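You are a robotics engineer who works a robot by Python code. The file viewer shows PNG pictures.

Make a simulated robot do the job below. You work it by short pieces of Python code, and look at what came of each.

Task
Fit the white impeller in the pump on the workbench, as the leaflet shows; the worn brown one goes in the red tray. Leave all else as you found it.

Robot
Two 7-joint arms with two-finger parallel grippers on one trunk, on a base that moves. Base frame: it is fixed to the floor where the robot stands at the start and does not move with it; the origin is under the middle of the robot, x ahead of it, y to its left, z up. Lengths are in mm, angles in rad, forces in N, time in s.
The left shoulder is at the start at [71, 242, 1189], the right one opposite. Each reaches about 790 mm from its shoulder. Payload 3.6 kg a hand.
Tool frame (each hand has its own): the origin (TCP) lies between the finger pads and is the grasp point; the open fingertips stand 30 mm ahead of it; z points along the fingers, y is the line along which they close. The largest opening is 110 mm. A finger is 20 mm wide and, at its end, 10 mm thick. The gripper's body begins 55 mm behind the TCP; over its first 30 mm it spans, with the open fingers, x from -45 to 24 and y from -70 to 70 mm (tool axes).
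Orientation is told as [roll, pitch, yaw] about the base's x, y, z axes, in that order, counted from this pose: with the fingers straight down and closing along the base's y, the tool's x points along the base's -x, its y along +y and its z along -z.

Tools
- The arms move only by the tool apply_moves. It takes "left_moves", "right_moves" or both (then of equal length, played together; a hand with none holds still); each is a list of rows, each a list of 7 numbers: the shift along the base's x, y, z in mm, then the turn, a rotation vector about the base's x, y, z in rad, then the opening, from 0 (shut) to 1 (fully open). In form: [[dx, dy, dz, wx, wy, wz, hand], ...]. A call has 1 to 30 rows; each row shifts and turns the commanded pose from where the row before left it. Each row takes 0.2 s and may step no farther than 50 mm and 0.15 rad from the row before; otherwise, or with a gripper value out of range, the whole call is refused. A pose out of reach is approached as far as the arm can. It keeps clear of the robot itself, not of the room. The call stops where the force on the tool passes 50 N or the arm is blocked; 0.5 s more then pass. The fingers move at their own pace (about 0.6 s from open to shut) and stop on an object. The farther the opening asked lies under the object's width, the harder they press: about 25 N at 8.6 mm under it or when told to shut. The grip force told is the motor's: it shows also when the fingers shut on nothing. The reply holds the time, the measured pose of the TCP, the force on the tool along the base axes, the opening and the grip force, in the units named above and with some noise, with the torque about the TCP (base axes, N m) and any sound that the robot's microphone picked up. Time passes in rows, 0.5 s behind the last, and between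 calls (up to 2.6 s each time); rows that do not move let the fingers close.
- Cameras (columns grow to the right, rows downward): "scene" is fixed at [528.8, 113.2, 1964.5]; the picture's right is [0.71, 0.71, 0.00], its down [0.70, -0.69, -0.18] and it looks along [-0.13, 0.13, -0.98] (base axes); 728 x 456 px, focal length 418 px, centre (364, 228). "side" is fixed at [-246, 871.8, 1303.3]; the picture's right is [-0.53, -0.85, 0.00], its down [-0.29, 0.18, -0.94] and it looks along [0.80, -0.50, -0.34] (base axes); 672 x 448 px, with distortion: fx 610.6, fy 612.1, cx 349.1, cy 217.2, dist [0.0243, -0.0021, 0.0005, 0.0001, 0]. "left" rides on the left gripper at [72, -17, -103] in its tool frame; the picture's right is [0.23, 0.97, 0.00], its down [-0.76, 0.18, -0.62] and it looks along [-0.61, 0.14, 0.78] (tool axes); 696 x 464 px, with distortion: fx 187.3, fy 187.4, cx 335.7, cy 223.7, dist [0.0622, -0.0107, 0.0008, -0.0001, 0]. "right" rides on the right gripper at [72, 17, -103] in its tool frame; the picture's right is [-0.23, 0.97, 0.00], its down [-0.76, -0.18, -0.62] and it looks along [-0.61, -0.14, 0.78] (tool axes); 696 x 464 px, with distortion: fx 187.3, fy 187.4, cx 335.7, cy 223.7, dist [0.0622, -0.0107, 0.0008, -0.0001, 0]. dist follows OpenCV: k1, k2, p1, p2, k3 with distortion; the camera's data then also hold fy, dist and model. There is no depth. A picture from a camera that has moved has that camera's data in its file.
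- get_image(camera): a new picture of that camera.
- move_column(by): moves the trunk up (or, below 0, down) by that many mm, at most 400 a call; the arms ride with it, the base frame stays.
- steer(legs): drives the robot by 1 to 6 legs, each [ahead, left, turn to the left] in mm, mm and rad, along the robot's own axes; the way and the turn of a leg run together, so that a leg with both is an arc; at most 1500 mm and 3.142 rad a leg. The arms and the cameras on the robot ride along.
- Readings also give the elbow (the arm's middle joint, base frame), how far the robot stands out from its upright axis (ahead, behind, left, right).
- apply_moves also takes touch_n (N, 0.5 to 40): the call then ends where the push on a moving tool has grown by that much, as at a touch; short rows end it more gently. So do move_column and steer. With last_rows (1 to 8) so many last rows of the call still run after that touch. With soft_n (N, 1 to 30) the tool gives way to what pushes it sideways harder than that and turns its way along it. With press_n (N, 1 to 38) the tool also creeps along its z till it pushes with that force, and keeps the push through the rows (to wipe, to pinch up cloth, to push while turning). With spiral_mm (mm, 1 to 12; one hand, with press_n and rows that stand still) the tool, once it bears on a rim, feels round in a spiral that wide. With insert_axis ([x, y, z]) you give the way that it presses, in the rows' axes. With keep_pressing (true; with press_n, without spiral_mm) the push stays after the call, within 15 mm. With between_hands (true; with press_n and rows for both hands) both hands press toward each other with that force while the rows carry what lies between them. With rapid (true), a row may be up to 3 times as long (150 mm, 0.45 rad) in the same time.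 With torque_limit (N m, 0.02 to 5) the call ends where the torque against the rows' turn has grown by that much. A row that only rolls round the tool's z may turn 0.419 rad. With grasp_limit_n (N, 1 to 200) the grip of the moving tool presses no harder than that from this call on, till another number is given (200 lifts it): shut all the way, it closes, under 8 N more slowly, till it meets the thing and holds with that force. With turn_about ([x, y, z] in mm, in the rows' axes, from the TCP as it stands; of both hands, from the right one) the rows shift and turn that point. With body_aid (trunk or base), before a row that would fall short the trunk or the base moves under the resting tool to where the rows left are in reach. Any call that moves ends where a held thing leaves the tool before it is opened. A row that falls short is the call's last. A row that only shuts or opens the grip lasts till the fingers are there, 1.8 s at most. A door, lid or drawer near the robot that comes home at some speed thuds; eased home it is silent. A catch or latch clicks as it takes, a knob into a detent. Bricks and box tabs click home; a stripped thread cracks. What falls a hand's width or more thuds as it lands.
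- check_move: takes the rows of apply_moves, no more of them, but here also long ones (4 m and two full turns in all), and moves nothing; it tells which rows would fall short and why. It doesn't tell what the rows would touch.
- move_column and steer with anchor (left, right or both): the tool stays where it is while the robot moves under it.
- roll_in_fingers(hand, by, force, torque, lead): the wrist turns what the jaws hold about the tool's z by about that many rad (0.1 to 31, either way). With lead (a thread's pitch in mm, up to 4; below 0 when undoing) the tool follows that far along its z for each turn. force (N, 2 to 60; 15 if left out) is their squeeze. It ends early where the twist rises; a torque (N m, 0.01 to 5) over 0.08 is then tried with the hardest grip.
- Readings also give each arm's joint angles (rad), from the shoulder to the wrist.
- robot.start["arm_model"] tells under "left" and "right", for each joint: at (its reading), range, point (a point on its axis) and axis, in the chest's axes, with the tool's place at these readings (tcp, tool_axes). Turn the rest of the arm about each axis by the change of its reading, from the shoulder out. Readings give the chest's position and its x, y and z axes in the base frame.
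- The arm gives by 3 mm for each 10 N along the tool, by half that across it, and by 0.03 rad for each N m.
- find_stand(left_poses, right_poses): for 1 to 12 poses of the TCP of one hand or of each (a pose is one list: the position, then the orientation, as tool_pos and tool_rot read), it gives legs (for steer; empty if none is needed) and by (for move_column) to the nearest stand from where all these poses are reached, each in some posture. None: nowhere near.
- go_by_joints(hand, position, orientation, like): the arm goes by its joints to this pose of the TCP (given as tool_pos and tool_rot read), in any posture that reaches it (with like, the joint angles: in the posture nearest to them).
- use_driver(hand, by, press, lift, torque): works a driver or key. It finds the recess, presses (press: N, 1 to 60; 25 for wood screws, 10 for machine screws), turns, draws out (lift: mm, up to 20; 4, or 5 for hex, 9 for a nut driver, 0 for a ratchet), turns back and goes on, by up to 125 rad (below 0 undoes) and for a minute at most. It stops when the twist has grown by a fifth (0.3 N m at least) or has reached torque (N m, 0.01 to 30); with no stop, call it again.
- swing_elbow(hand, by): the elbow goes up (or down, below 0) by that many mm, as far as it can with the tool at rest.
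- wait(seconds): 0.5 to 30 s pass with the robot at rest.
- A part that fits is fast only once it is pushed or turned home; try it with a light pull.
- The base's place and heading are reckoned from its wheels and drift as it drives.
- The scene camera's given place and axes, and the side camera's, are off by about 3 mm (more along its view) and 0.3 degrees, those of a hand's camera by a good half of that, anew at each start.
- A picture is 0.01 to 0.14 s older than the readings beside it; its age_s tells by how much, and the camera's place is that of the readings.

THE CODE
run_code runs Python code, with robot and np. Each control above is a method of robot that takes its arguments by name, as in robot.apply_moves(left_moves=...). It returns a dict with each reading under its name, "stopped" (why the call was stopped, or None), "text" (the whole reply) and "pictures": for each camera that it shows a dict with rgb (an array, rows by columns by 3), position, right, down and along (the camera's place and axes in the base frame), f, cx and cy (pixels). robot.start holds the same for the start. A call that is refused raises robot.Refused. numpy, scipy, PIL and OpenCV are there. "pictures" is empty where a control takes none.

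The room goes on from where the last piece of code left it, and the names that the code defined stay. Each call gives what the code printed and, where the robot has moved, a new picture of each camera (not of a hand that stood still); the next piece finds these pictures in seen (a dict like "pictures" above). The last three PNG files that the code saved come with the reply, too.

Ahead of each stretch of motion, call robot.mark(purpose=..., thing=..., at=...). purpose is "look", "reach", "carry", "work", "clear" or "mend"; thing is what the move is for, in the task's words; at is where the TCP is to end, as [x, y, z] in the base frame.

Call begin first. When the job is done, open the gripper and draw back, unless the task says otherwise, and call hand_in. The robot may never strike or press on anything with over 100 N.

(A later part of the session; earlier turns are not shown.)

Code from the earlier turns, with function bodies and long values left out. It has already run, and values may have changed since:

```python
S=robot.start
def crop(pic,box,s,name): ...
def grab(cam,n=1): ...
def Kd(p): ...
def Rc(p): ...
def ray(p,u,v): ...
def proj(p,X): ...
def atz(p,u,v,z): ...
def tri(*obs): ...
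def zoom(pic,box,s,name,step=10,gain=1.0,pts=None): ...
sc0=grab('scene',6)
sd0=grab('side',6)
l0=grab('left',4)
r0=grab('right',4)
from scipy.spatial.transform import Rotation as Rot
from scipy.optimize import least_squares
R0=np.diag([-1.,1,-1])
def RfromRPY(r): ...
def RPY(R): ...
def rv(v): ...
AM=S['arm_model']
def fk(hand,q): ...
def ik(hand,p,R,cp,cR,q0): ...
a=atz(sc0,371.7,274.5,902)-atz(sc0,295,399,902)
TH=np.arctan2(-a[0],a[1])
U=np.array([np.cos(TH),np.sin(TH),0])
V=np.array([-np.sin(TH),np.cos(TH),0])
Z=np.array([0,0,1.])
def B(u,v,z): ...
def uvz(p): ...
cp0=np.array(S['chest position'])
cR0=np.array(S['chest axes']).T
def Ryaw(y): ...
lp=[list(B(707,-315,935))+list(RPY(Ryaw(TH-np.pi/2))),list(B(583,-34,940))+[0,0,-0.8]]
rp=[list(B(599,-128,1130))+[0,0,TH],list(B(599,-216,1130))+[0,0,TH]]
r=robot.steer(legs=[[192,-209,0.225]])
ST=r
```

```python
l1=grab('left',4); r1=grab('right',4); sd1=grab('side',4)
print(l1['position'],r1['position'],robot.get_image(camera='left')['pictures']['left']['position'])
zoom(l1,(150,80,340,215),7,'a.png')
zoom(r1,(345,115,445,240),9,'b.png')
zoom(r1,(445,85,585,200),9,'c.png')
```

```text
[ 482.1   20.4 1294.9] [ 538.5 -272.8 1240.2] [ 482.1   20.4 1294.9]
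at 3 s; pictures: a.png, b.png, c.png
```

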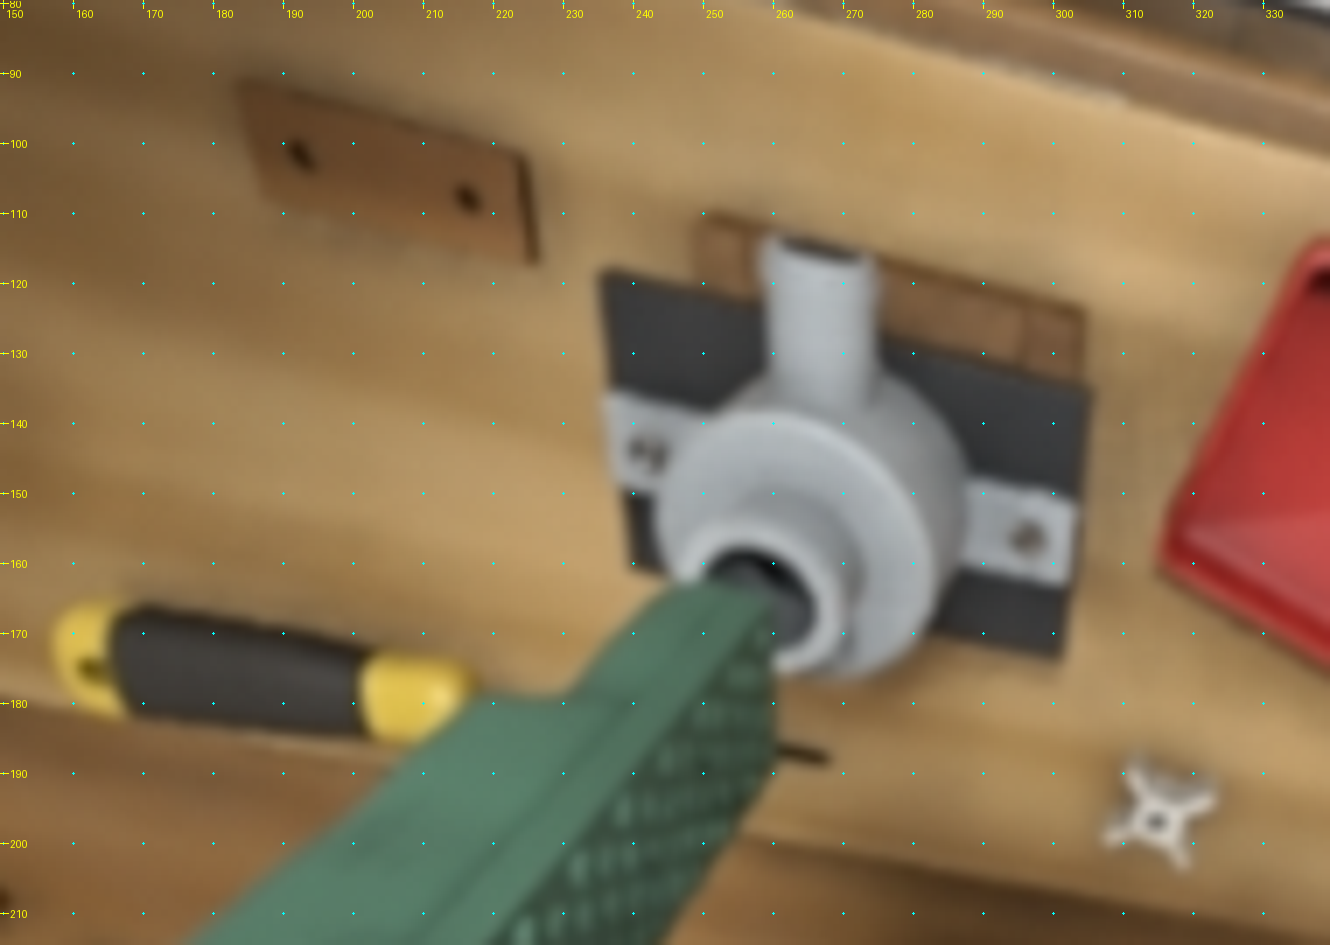

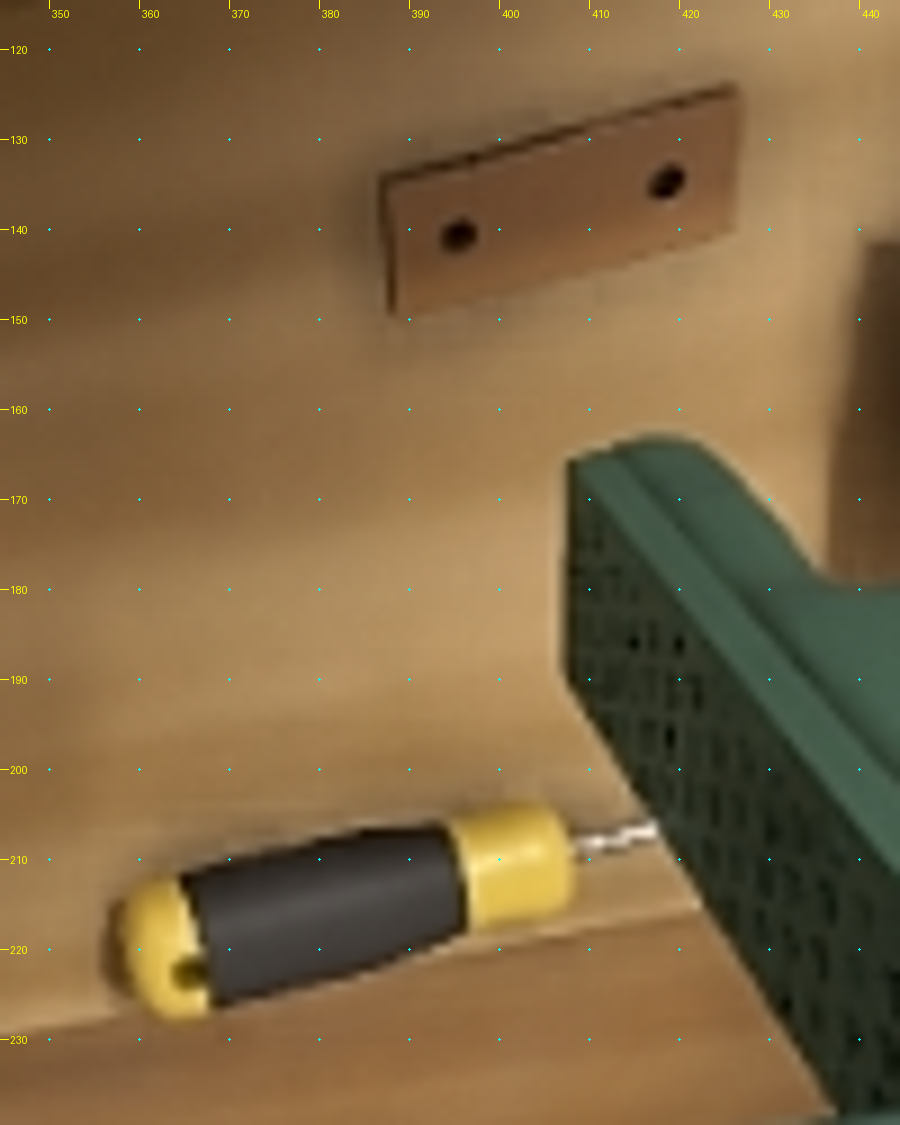

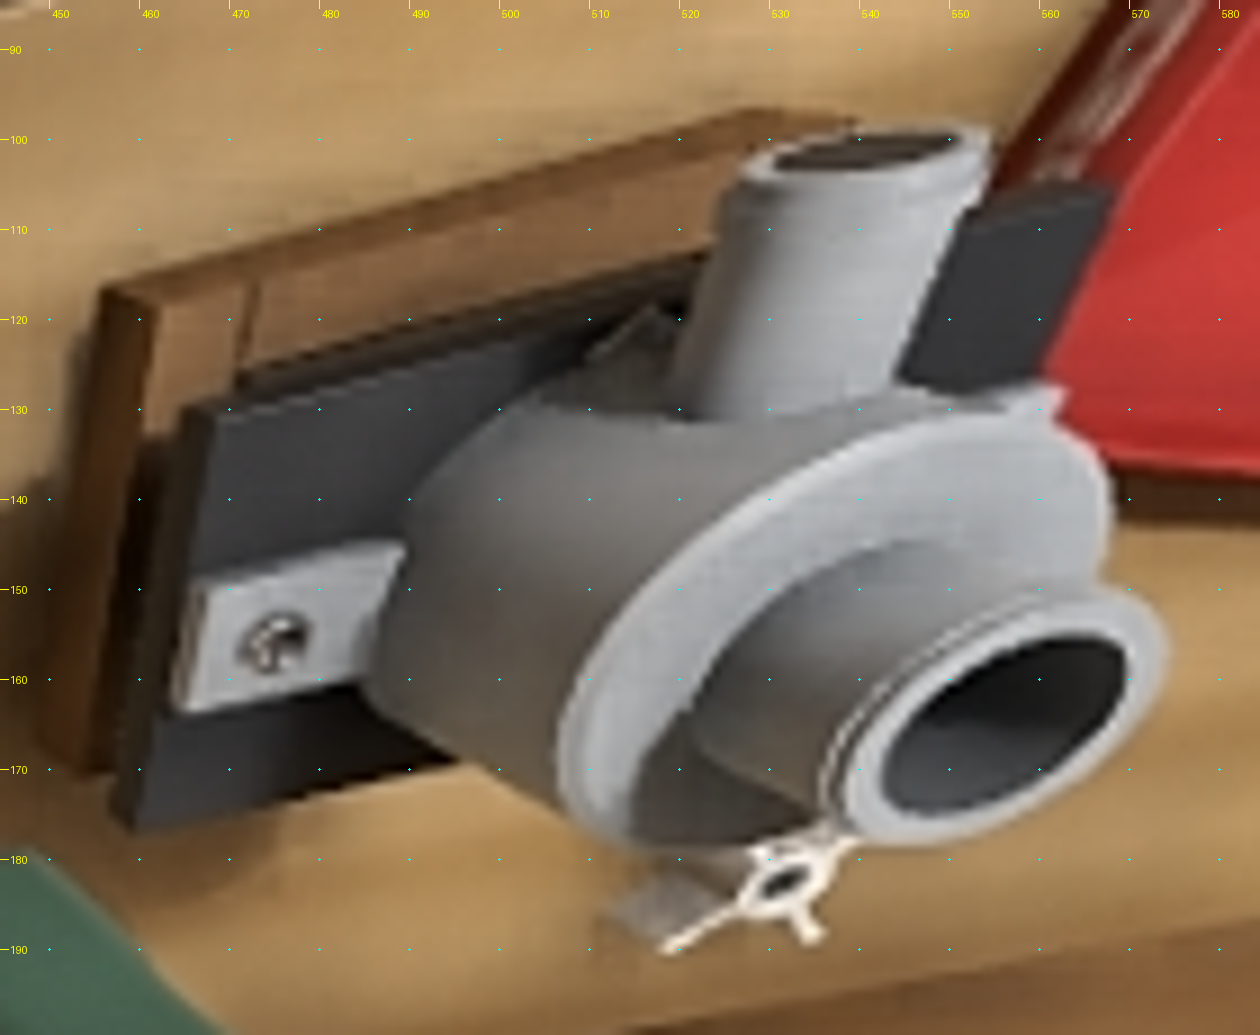

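```python
OBS={ 'h1':[(l1,216.2,107.8),(r1,418.6,134.6)],'h2':[(l1,192.6,101.8),(r1,395.5,140.5)],
 'sR':[(l1,242,144.6),(r1,475.5,156.1)],'imp':[(l1,314.8,196.9),(r1,531.8,182.4)],
 'pFR':[(l1,235,118.2),(r1,468,130.3)],'pFL':[(l1,305.3,135.2),(r1,568.7,105.7)],'pBR':[(l1,239.6,161),(r1,459.3,177.2)],
 'hend':[(l1,158.5,172.5),(r1,358,220.5)],'hfront':[(l1,215.5,180),(r1,408,209.3)],'hband':[(l1,201,178.7),(r1,396,212)],'hband2':[(l1,165.3,174),(r1,366.5,219)]}
for k,o in OBS.items():
    X,e=tri(*o);print(k,X,uvz(X),e)
print('sL',uvz(atz(l1,296.3,156.5,966)),'tip',uvz(atz(l1,268,188,908)))
print('dia',np.linalg.norm(atz(r1,378,208.3,917)-atz(r1,381.5,223.2,917)),np.linalg.norm(atz(r1,400,204,917)-atz(r1,402,217.3,917)))
print('screw head',np.linalg.norm(atz(r1,475.5,152.5,966)-atz(r1,475,159.5,966)))
```

```text
h1 [ 619.48 -139.83  909.89] [ 571.19 -277.58  909.89] [1.1, 1.1]
h2 [ 628.2  -174.65  909.76] [ 571.73 -313.47  909.76] [1.5, 1.5]
sR [635.12 -75.66 966.46] [ 601.07 -218.68  966.46] [0.8, 0.8]
imp [699.8   75.52 919.86] [698.56 -86.26 919.86] [0.7, 0.7]
pFR [604.3  -94.26 955.98] [ 566.81 -229.75  955.98] [1.0, 1.0]
pFL [578.08  11.56 957.19] [ 565.45 -120.74  957.19] [0.5, 0.5]
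pBR [670.85 -77.86 956.69] [ 635.35 -228.97  956.69] [0.6, 0.6]
hend [ 786.93 -225.05  921.16] [ 714.76 -398.78  921.16] [2.3, 2.3]
hfront [ 755.84 -125.99  920.94] [ 707.11 -295.24  920.94] [0.5, 0.5]
hband [ 761.26 -149.99  925.14] [ 706.9  -319.84  925.14] [1.9, 1.9]
hband2 [ 777.58 -208.69  928.94] [ 709.39 -380.71  928.94] [2.8, 2.8]
sL [ 599.9  -130.76  966.  ] tip [ 708.49 -193.12  908.  ]
dia 41.34747429659888 35.30936436295882
screw head 10.530753322404387
at 3 s; pictures: none, as the robot has not moved
```

```python
from scipy.spatial.transform import Slerp
from scipy.ndimage import gaussian_filter1d
OPEN={'left':1.0,'right':1.0}
def pose(hand,st=None):
    st=st or ST; return np.array(st[hand+'_tool_pos'],float),RfromRPY(st[hand+'_tool_rot'])
def dense(hand,wps,rnd=12,start=None):
    p0,Ra=start or pose(hand); Ps=[p0];Rs=[Ra];Os=[OPEN[hand]]
    for w in wps:
        Ps.append(np.array(w[0],float));Rs.append(Rs[-1] if len(w)<2 or w[1] is None else w[1]);Os.append(Os[-1] if len(w)<3 or w[2] is None else w[2])
    q=Rot.from_matrix(np.array(Rs)).as_quat()
    for i in range(1,len(q)):
        if q[i]@q[i-1]<0:q[i]*=-1
    L=[0]
    for i in range(1,len(Ps)):
        L.append(L[-1]+max(np.linalg.norm(Ps[i]-Ps[i-1]),333*Rot.from_matrix(Rs[i]@Rs[i-1].T).magnitude(),1e-3))
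    s=np.linspace(0,L[-1],max(int(L[-1]*2),20))
    Q=Slerp(L,Rot.from_quat(q))(np.clip(s,0,L[-1])).as_quat()
    for i in range(1,len(Q)):
        if Q[i]@Q[i-1]<0:Q[i]*=-1
    D=np.c_[np.array([np.interp(s,L,np.array(Ps)[:,k]) for k in range(3)]).T,Q,np.interp(s,L,Os)]
    if rnd and len(wps)>1:
        n=len(D);E=np.r_[2*D[0]-D[:0:-1],D,2*D[-1]-D[-2::-1]]
        D=gaussian_filter1d(E,rnd/(s[1]-s[0]),axis=0,mode='nearest')[n-1:2*n-1]
    return s,D
def rows_of(s,D,n):
    if n>=6: w=np.ones(n);w[0]=w[-1]=.35;w[1]=w[-2]=.75
    elif n>=3: w=np.ones(n);w[0]=w[-1]=.6
    else: w=np.ones(n)
    t=np.r_[0,np.cumsum(w)]/w.sum()*s[-1]
    E=np.array([np.interp(t,s,D[:,k]) for k in range(8)]).T; Rq=Rot.from_quat(E[:,3:7])
    return [[float(x) for x in np.r_[E[i,:3]-E[i-1,:3],(Rq[i]*Rq[i-1].inv()).as_rotvec(),np.clip(round(E[i,7],5),0,1)]] for i in range(1,n+1)]
def show(r,hands=('left','right')):
    print('t',r['time'],'stopped:',r['stopped'])
    for h in hands:
        print(' ',h,'uvz',uvz(np.array(r[h+'_tool_pos'])),'rot',r[h+'_tool_rot'],'F',uvz(np.array(r[h+'_ft_force'])),'T',r[h+'_torque'],'open',r[h+'_opening'],'grip',r[h+'_grip_force'],'q',np.array(r[h+'_joint angles']))
    for l in r['text'].split('\n'):
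        k=l.split(':')[0]
        if k not in S and l.strip(): print('  >',l)
def plan(left=None,right=None,v=42,rnd=12):
    d={h:dense(h,w,rnd) for h,w in (('left',left),('right',right)) if w}
    Lm=max(x[0][-1] for x in d.values()); n=int(np.ceil(Lm/v+(1.8 if Lm/v>4.2 else .8 if Lm/v>2 else 0))); n=max(n,1)
    return {h+'_moves':rows_of(*d[h],n) for h in d}
def do(**kw):
    global ST
    r=robot.apply_moves(**kw);ST=r
    hs=[h for h in ('left','right') if kw.get(h+'_moves')]
    for h in hs: OPEN[h]=kw[h+'_moves'][-1][6]
    show(r,hs);return r
def go(left=None,right=None,v=42,rnd=12,check=False,**kw):
    m=plan(left,right,v,rnd)
    if check: print(len(list(m.values())[0]),'rows',robot.check_move(**m)['text']);return
    return do(**m,**kw)
def mark(purpose,thing,at): robot.mark(purpose=purpose,thing=thing,at=[round(float(x),1) for x in at])
def row(d=(0,0,0),w=(0,0,0),o=0): return [float(x) for x in (*d,*w,o)]
RL=Ryaw(TH-np.pi/2)
RD=rv(-U*0.11)@RL
print(uvz(RD[:,0]),uvz(RD[:,2]))
RHL=rv(-U*np.pi/4)@RL; RHR=rv(U*np.pi/4)@Ryaw(TH)
print(uvz(RHL[:,0]),uvz(RHR[:,2]))
go(left=[(B(650,-200,1120),Ryaw(TH-1.1),.7),(B(707,-296,1010),RD,.5)],right=[(B(560,-470,1215),RHR,.55)],check=True)
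```

```text
[-0.    0.99 -0.11] [ 0.   -0.11 -0.99]
[-0.    0.71 -0.71] [ 0.    0.71 -0.71]
15 rows every row is in reach
at 3 s; pictures: scene, side
```

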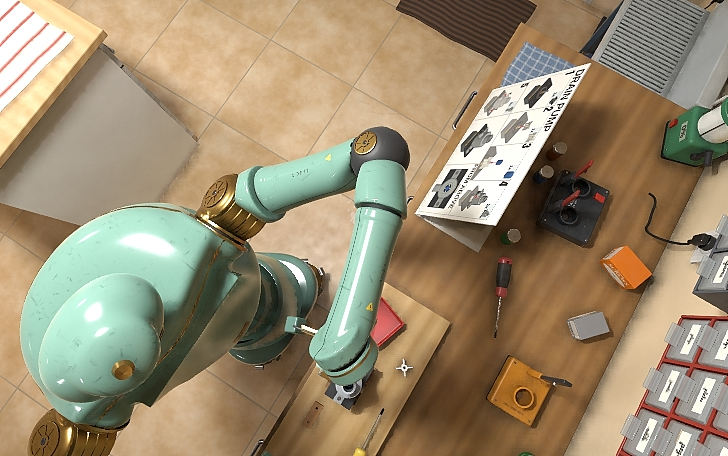

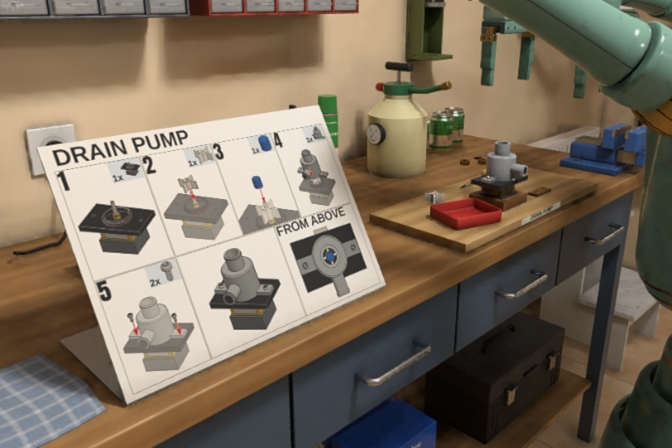

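```python
mark('reach','screwdriver',B(707,-305,938))
r=go(left=[(B(655,-205,1125),Ryaw(TH-1.1),.7),(B(707,-298,1000),RD,.5)],right=[(B(560,-393,1259),RHR,.5)])
l2=grab('left',4); sd2=grab('side',3)
zoom(l2,(230,20,430,300),4,'a.png')
zoom(l2,(0,0,300,240),4,'b.png',step=20)
```

```text
t 7.1 stopped: None
  left uvz [ 705.46 -298.15 1000.4 ] rot [-0.002, -0.108, -1.343] F [-0.13  0.75  0.9 ] T [0.06, -0.01, 0.0] open 54.0 grip 0.0 q [ 1.54 -0.11 -1.24  1.    1.98 -2.05  0.17]
  right uvz [ 561.32 -393.35 1258.7 ] rot [0.784, -0.003, 0.233] F [-0.1   0.02  0.7 ] T [0.0, -0.03, 0.0] open 56.3 grip 0.2 q [ 1.87  1.02 -1.06  1.94 -1.37  1.71 -2.54]
  > left joints allow a turn about the tool's z of: [3.316, -3.316]
  > right joints allow a turn about the tool's z of: [5.585, -0.349]
at 7 s; pictures: scene, right, left, side, a.png, b.png
```

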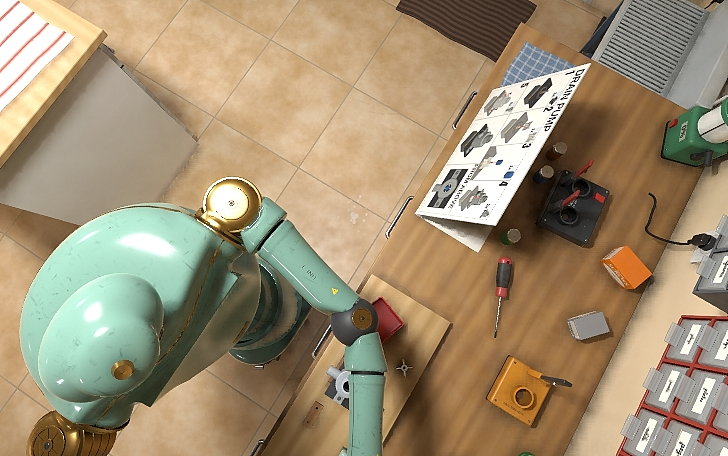

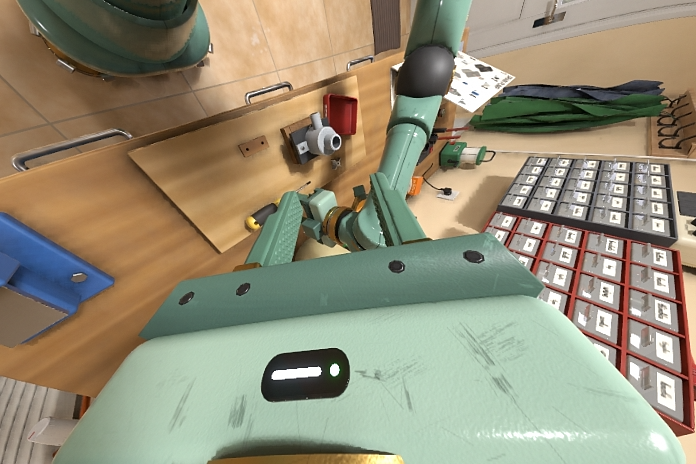

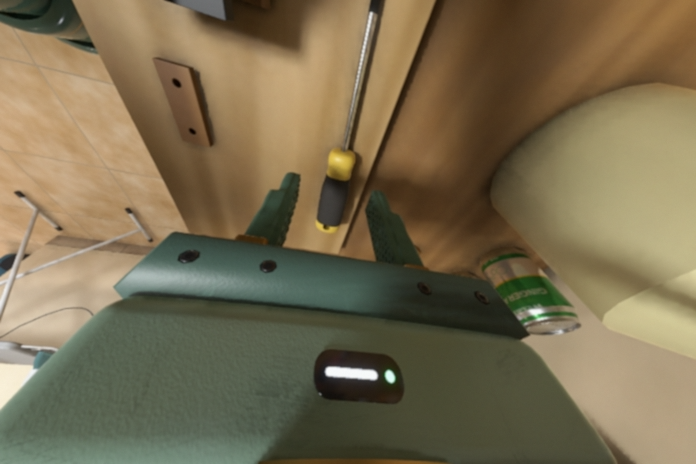

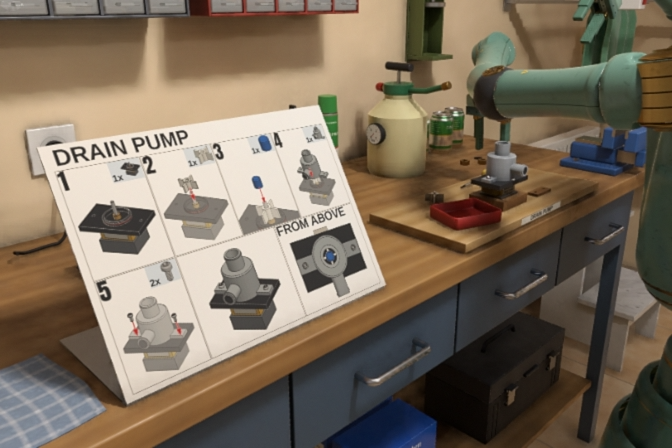

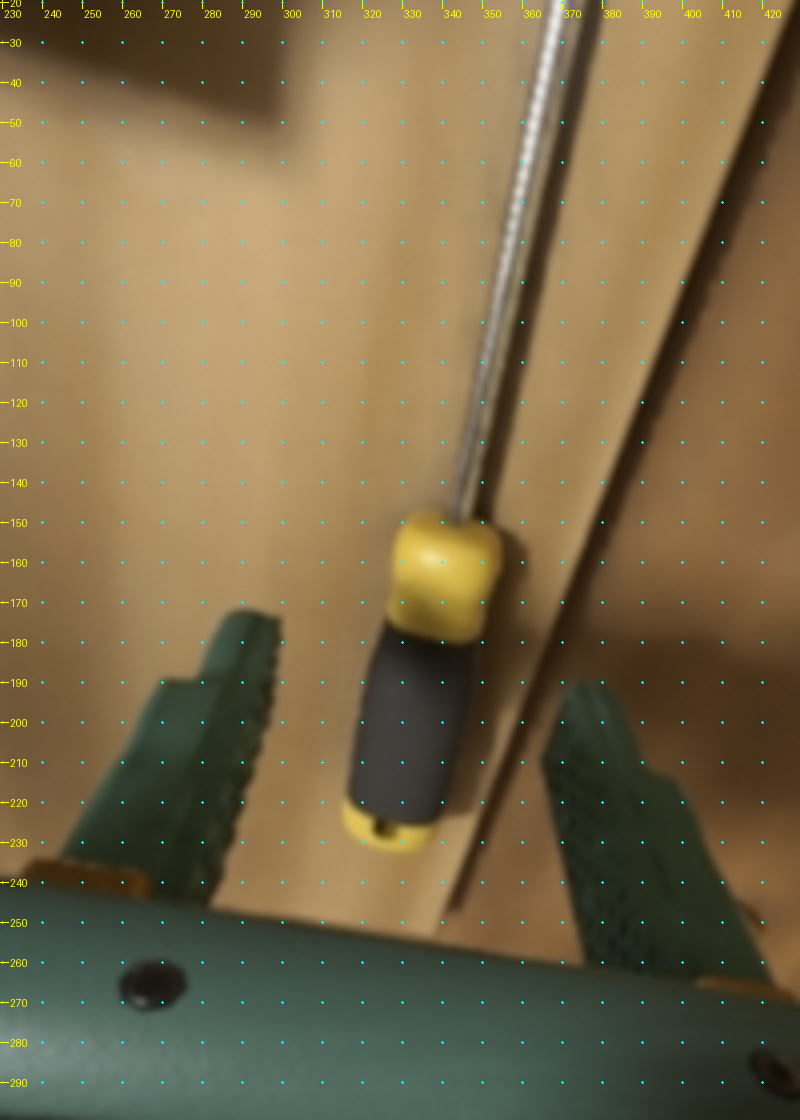

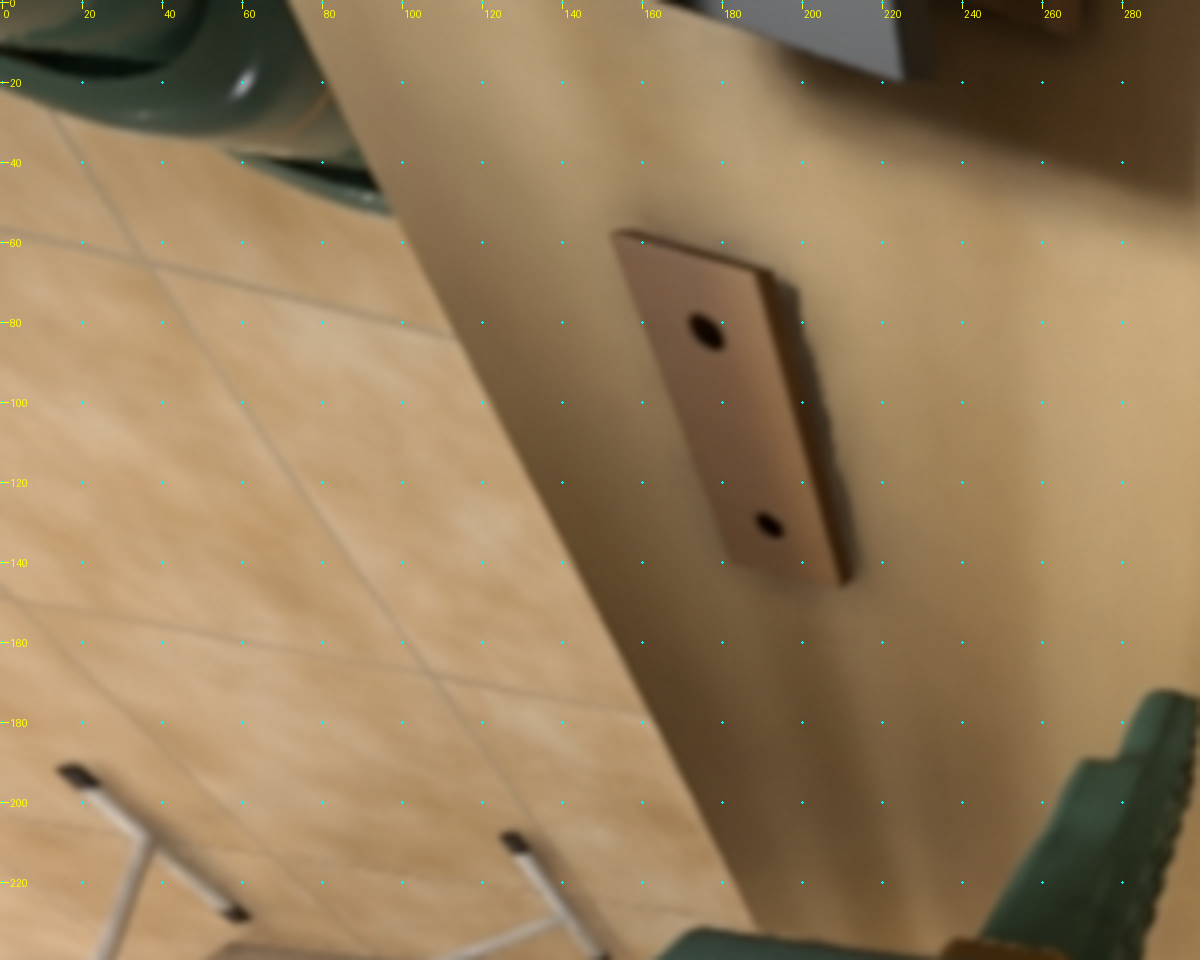

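```python
r2=grab('right',4)
for k,o in {'hfront':[(l1,215.5,180),(r1,408,209.3),(l2,344.3,152)],'hole':[(l1,162.5,175.2),(r1,365.8,222.5),(l2,325.3,226.5)],'h1':OBS['h1']+[(l2,176,82.3)],'h2':OBS['h2']+[(l2,191.7,130.7)]}.items():
    X,e=tri(*o);print(k,uvz(X),e)
print([uvz(atz(l2,*a)) for a in [(370,20,911),(345,148,920),(341.3,160,921),(329.8,205,927),(326,224,931)]])
PROF=[(0,0),(2,8),(6,12.5),(12,14.5),(20,15),(40,15.3),(60,14.8),(80,12.3),(88,13),(97,14),(102,12),(104,6)]
def circ(c,d,r,n=24):
    d=d/np.linalg.norm(d);a=np.cross(d,[.3,.5,.8]);a/=np.linalg.norm(a);b=np.cross(d,a);t=np.linspace(0,2*np.pi,n,endpoint=False)
    return c+r*(np.outer(np.cos(t),a)+np.outer(np.sin(t),b))
def drv_pts(end,d,Ltot=206):
    return np.vstack([circ(end+s*d,d,r) for s,r in PROF]+[end+np.outer(np.linspace(104,Ltot,8),d)])
d0=B(-0.01,np.cos(.11),-np.sin(.11)); e0=B(707,-295,920.5)-104*d0
X=drv_pts(e0,d0)
zoom(l2,(290,100,390,250),6,'a.png',pts=proj(l2,X))
zoom(r1,(345,185,445,240),9,'b.png',pts=proj(r1,X))
zoom(r2,(225,105,365,240),7,'c.png',pts=proj(r2,X))
```

```text
hfront [ 710.66 -294.27  916.32] [3.4, 0.7, 3.1]
hole [ 712.11 -382.86  932.66] [2.3, 0.4, 2.2]
h1 [ 570.87 -276.22  909.81] [2.0, 1.4, 2.5]
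h2 [ 571.27 -312.27  909.68] [2.3, 1.5, 2.3]
[array([ 706.55, -207.19,  911.  ]), array([ 711.04, -285.9 ,  920.  ]), array([ 710.43, -297.49,  921.  ]), array([ 710.18, -349.98,  927.  ]), array([ 711.24, -377.19,  931.  ])]
at 7 s; pictures: a.png, b.png, c.png
```

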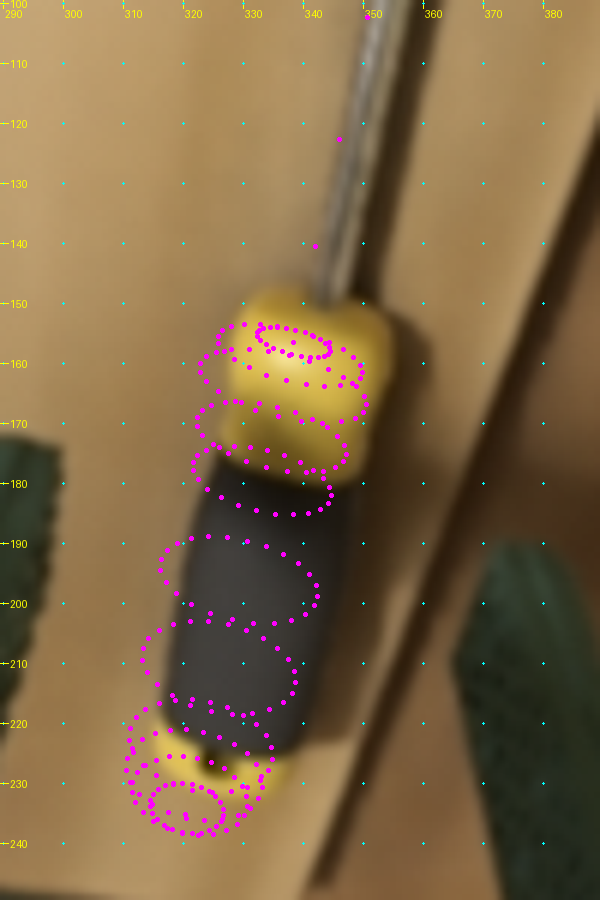

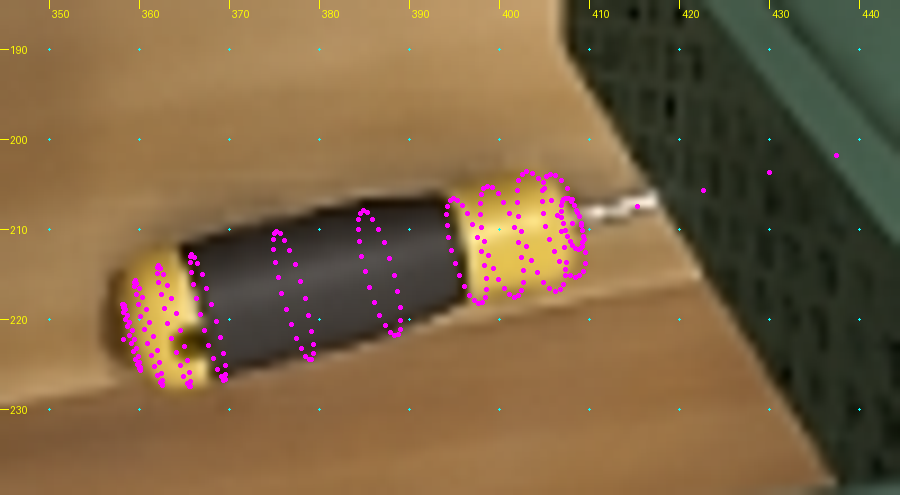

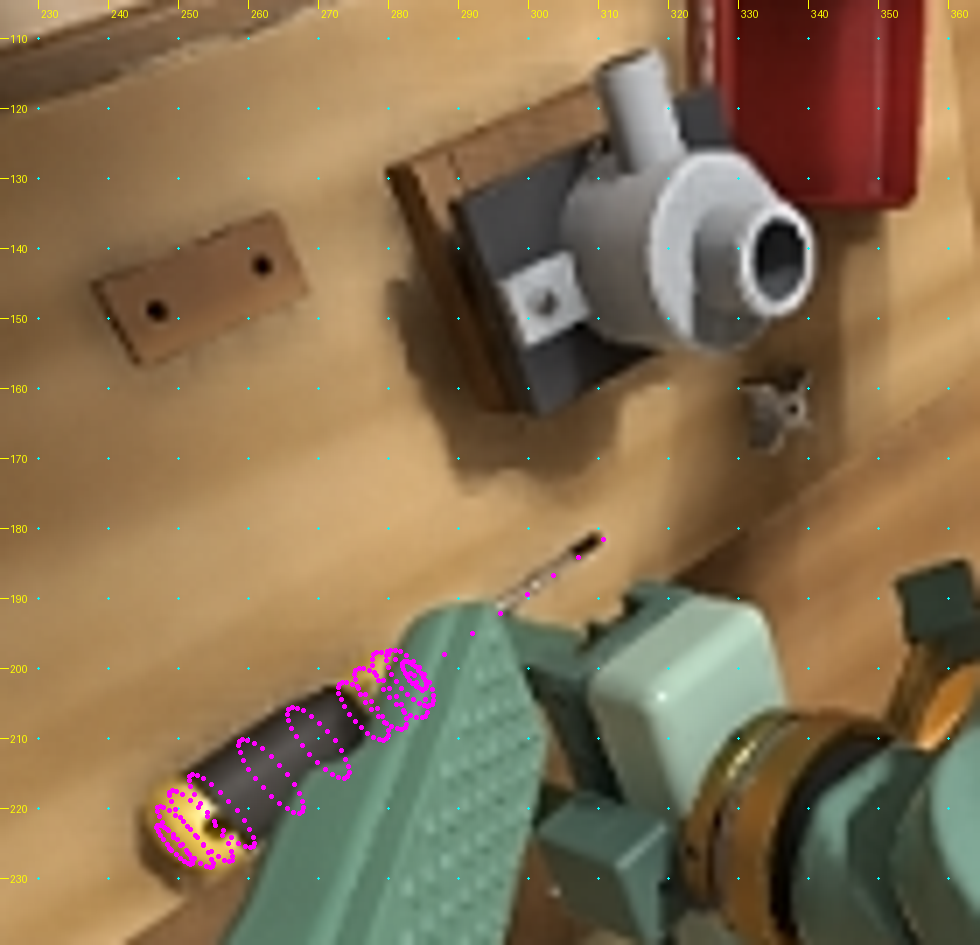

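```python
VW={}
def addview(name,p,cam): p['name']=name;p['cam']=cam;VW[name]=p;return p
for n_,c_ in [('l1','left'),('l2','left'),('r1','right'),('r2','right'),('sc0','scene'),('sd0','side')]: addview(n_,globals()[n_],c_)
FT={'h1':[('l1',216.2,107.8),('r1',418.6,134.6),('l2',176,82.3),('r2',262,142.4),('sc0',316.2,407.7)],
 'h2':[('l1',192.6,101.8),('r1',395.5,140.5),('l2',191.7,130.7),('r2',246.9,148.9),('sc0',307.7,421.6)],
 'sR':[('l1',242,144.6),('r1',475.5,156.1),('r2',302.4,147.5),('sc0',338.6,398)],
 'sL':[('l1',296.3,156.5),('sc0',359,362.7),('sd0',487.7,176.5)],
 'imp':[('l1',314.8,196.9),('r1',531.8,182.4),('r2',337.8,162.9),('sc0',403.7,367.3),('sd0',434,191.8)],
 'pFR':[('l1',235,118.2),('r1',468,130.3),('r2',290.2,133.3),('sc0',323.7,393),('sd0',527.3,174.5)],
 'pFL':[('l1',305.3,135.2),('r1',568.7,105.7),('sc0',349,351),('sd0',498.5,185.5)],
 'pBR':[('l1',239.6,161),('r1',459.3,177.2),('l2',225.3,19.6),('r2',301.6,164.2),('sc0',349,409.7)],
 'pBL':[('l1',301.3,173.6),('sc0',373.7,366.5),('sd0',470.5,179.5)],
 'top':[('r1',556.7,165),('r2',335.7,141.5),('sc0',347.8,385.7),('sd0',502.3,142.2)],
 'tip':[('l1',268,188),('r2',310.5,181),('sc0',383.3,407.8),('sd0',460,187.5)],
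 'rkBL':[('l1',225,117),('r1',426.3,139.8),('l2',188,67.5),('r2',268.6,146.2)],
 'rkFR':[('l1',183,91),('r1',387.3,135.2),('l2',182.3,140),('r2',238.5,145)],
 'rkBR':[('r1',388.5,149.8),('l2',209.3,145.8),('r2',245,156.7)],
 'rkFL':[('l1',223,101.3),('r1',427,124.8),('l2',152.2,58.5),('r2',263.8,135.2)],
}
CAL={c:np.zeros(6) for c in ('left','right','scene','side')}; VD={}
def corr(p,cam=None,extra=None):
    cam=cam or p['cam']; d=CAL[cam]+(extra if extra is not None else VD.get(p.get('name'),0))
    R=Rc(p); q=dict(p); q['position']=p['position']+R.T@d[:3]; R2=rv(d[3:])@R
    q['right'],q['down'],q['along']=R2; q['cx']=p['cx']-.5;q['cy']=p['cy']-.5; return q
EXTRA=[]
def BA(verbose=True):
    global PT
    names=list(FT); vs=sorted({o[0] for k in names for o in FT[k]}); cams=list(CAL)
    X0=np.array([tri(*[(VW[v],a,b) for v,a,b in FT[k]])[0] for k in names])
    ob=[]
    for i,k in enumerate(names):
        for v,a,b in FT[k]:
            p=VW[v]; o,r_=ray(p,a+.5,b+.5); ob.append((i,vs.index(v),cams.index(p['cam']),Rc(p),o,Rc(p)@r_,p['f']))
    ii,vi,ci=[np.array([o[j] for o in ob]) for j in range(3)]; RR=np.array([o[3] for o in ob]);oo=np.array([o[4] for o in ob]);rr=np.array([o[5] for o in ob]);ff=np.array([o[6] for o in ob])
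    sc=np.array([[1.5]*3+[.003]*3]*2+[[6]*3+[.008]*3]*2); sv=np.array([.3]*3+[.001]*3)
    def f(x):
        C=x[:24].reshape(4,6)*sc; D=x[24:24+6*len(vs)].reshape(-1,6)*sv; X=x[24+6*len(vs):].reshape(-1,3)
        d=C[ci]+D[vi]; Y=Rot.from_rotvec(d[:,3:]).apply(np.einsum('nij,nj->ni',RR,X[ii]-oo)-d[:,:3])
        e=(Y[:,:2]/Y[:,2:]-rr[:,:2]/rr[:,2:])*ff[:,None]/.4
        ex=[g(dict(zip(names,X)),dict(zip(cams,C))) for g in EXTRA]
        return np.concatenate([e.ravel(),x[:24+6*len(vs)]]+ex)
    s=least_squares(f,np.r_[np.zeros(24+6*len(vs)),X0.ravel()],loss='soft_l1',f_scale=2)
    x=s.x
    for c,d in zip(cams,x[:24].reshape(4,6)*sc): CAL[c]=d
    for v,d in zip(vs,x[24:24+6*len(vs)].reshape(-1,6)*sv): VD[v]=d
    PT=dict(zip(names,x[24+6*len(vs):].reshape(-1,3)))
    e=s.fun[:2*len(ob)].reshape(-1,2)*.4
    if verbose:
        print('rms px',np.sqrt((e**2).mean()))
        for c in cams: print(c,CAL[c][:3],CAL[c][3:]*1000)
        for i,k in enumerate(names): print(k,uvz(PT[k]),' '.join('%s:%.1f'%(vs[vi[j]],np.linalg.norm(e[j])) for j in np.where(ii==i)[0]))
BA()
c=corr
print('hole',uvz(tri((c(l1),162.5,175.2),(c(r1),365.8,222.5),(c(l2),325.3,226.5),(c(r2),255.3,222.8))[0]))
d0=B(-0.015,np.cos(.06),-np.sin(.06)); e0=B(710.5,-294,916.5)-104*d0
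X=drv_pts(e0,d0)
zoom(l2,(290,0,390,250),4,'a.png',pts=proj(c(l2),X))
zoom(r1,(345,185,445,240),9,'b.png',pts=proj(c(r1),X))
```

```text
rms px 0.20757310363607442
left [0.97 0.59 1.2 ] [-1.03  0.02 -3.83]
right [ 1.44 -0.29  0.82] [ 0.35 -2.07 -0.61]
scene [-1.86 -0.25  0.91] [0.45 0.   3.85]
side [ 0.11  0.74 -3.36] [-1.4   3.4   1.36]
h1 [ 572.13 -274.6   909.04] l1:0.3 r1:0.1 l2:0.1 r2:0.1 sc0:0.1
h2 [ 572.52 -310.75  909.02] l1:0.3 r1:0.2 l2:0.1 r2:0.0 sc0:0.2
sR [ 601.71 -216.11  966.28] l1:0.2 r1:0.1 r2:0.4 sc0:0.1
sL [ 600.14 -127.61  966.46] l1:0.3 sc0:0.3 sd0:0.0
imp [699.   -84.28 921.35] l1:0.3 r1:0.2 r2:0.2 sc0:0.0 sd0:0.3
pFR [ 567.69 -227.23  956.27] l1:0.2 r1:0.4 r2:0.2 sc0:0.1 sd0:0.5
pFL [ 567.15 -117.91  956.64] l1:1.0 r1:0.3 sc0:0.2 sd0:0.5
pBR [ 635.74 -226.5   957.24] l1:0.2 r1:0.2 l2:0.1 r2:0.1 sc0:0.1
pBL [ 633.95 -117.26  955.58] l1:0.2 sc0:0.0 sd0:0.2
top [ 600.8  -171.64 1029.99] r1:0.2 r2:0.3 sc0:0.1 sd0:0.4
tip [ 707.83 -189.92  907.86] l1:0.3 r2:0.4 sc0:0.1 sd0:0.5
rkBL [ 583.59 -262.65  908.11] l1:0.4 r1:0.5 l2:0.1 r2:0.4
rkFR [ 561.01 -322.56  908.34] l1:0.2 r1:0.4 l2:0.1 r2:0.3
rkBR [ 584.42 -322.01  908.57] r1:0.2 l2:0.1 r2:0.1
rkFL [ 560.53 -263.39  908.64] l1:0.5 r1:0.4 l2:0.2 r2:0.2
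hole [ 712.64 -380.46  933.83]
at 7 s; pictures: a.png, b.png
```

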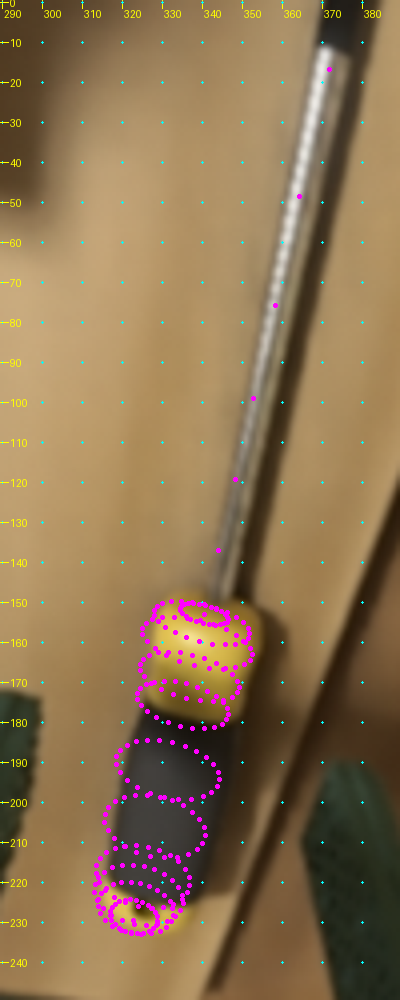

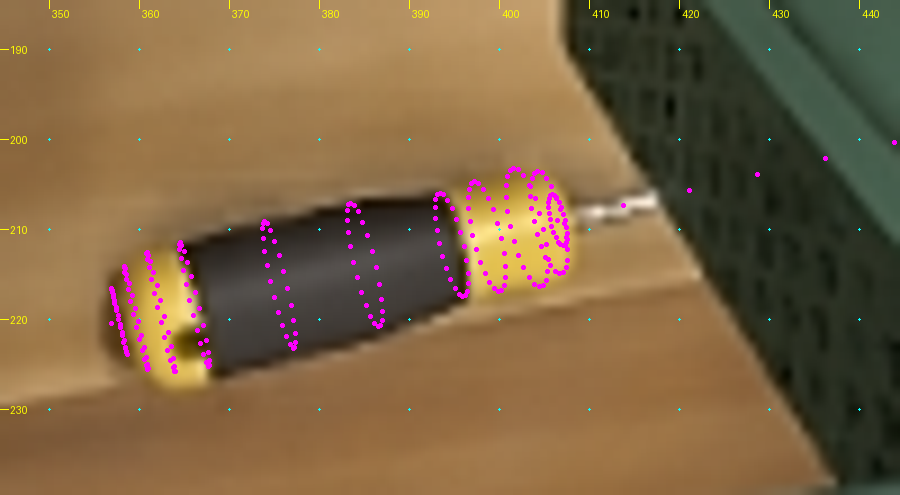

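```python
RD=rv(Z*0.03)@rv(-U*0.06)@RL; PD=B(712.2,-301.7,937.5)
mark('reach','screwdriver',PD)
m=plan(left=[(B(711.5,-300,965),RD,.45),(PD,RD,.42)],v=22)
m['left_moves']+=[row(o=.42),row(o=0),row(o=0)]
r=do(**m)
PDm,RDm=pose('left')
l3=grab('left',3); zoom(l3,(240,60,440,280),4,'a.png',gain=1.3)
```

```text
t 9.6 stopped: None
  left uvz [ 712.06 -301.54  938.1 ] rot [0.002, -0.065, -1.306] F [-0.25  0.68 -0.6 ] T [-0.01, -0.01, -0.01] open 26.3 grip 24.8 q [ 1.45 -0.17 -1.28  0.87  1.82 -1.94  0.07]
  > left_mean force: [0.01, 0.01, -0.08]
  > right_mean force: [-0.08, -0.18, 0.11]
  > left joints allow a turn about the tool's z of: [2.967, -2.967]
at 10 s; pictures: scene, left, side, a.png
```

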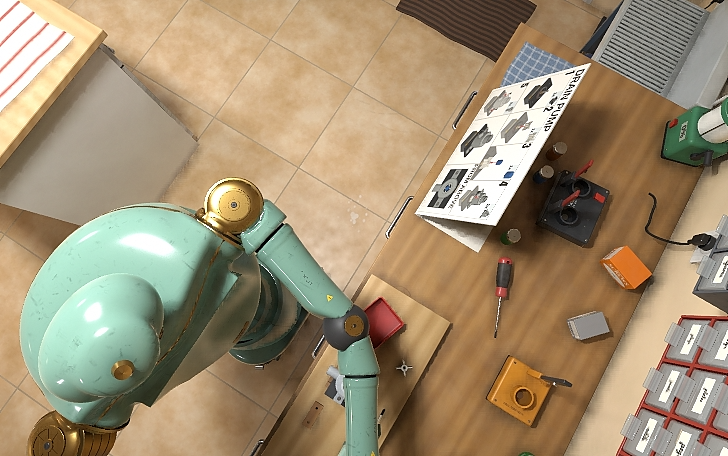

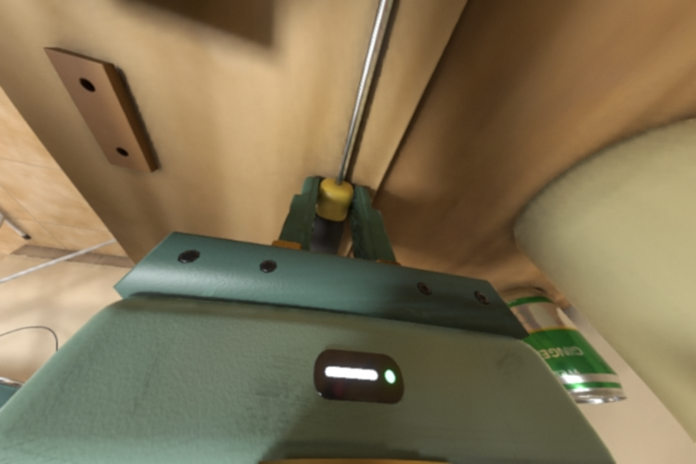

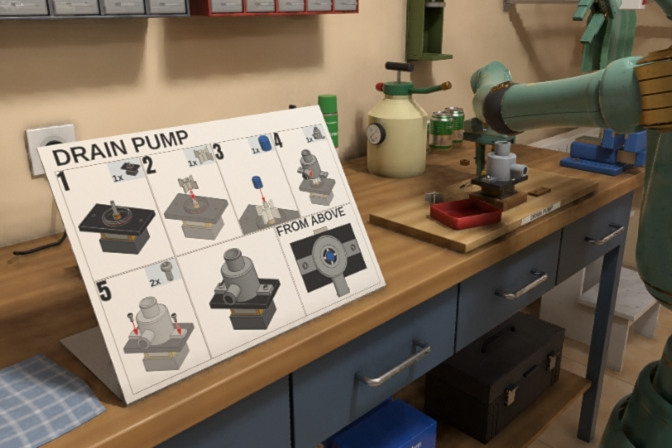

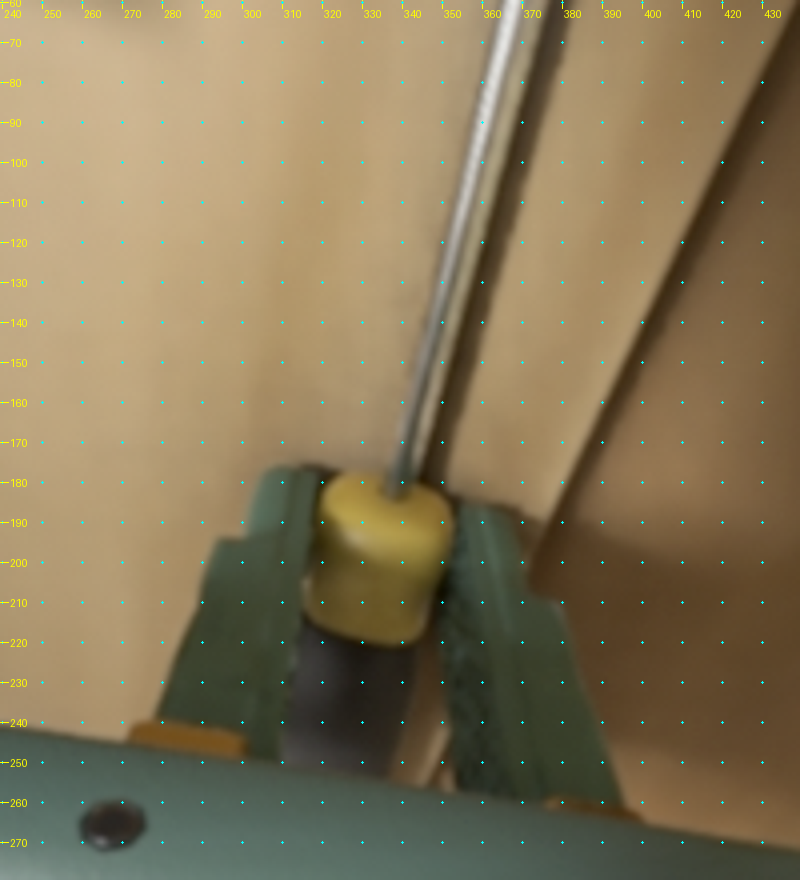

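```python
addview('l3',l3,'left')
PHL=B(561,-268,1163)
mark('carry','screwdriver',PHL)
r=go(left=[(B(712,-300,1000),RD),(B(690,-288,1115),rv(-U*.35)@RL),(PHL,RHL)],v=36)
l4=grab('left',3); r4=grab('right',4); sd4=grab('side',3)
zoom(r4,(250,110,420,270),6,'a.png',gain=1.2)
zoom(l3,(30,30,180,190),6,'b.png')
```

```text
t 11.4 stopped: stopped in row 8 (left hand): the held thing left the tool; the commanded pose is now the measured one
  left uvz [ 659.53 -280.29 1129.4 ] rot [0.005, -0.452, -1.339] F [-0.34 -0.13 -0.5 ] T [-0.01, 0.01, 0.02] open 0.1 grip 18.6 q [ 1.6   0.14 -1.04  1.46  2.18 -1.99  0.36]
  > left joints allow a turn about the tool's z of: [3.84, -3.316]
  > stopped in row 8 (left hand): the held thing left the tool; the commanded pose is now the measured one
at 11 s; pictures: scene, left, side, a.png, b.png
```

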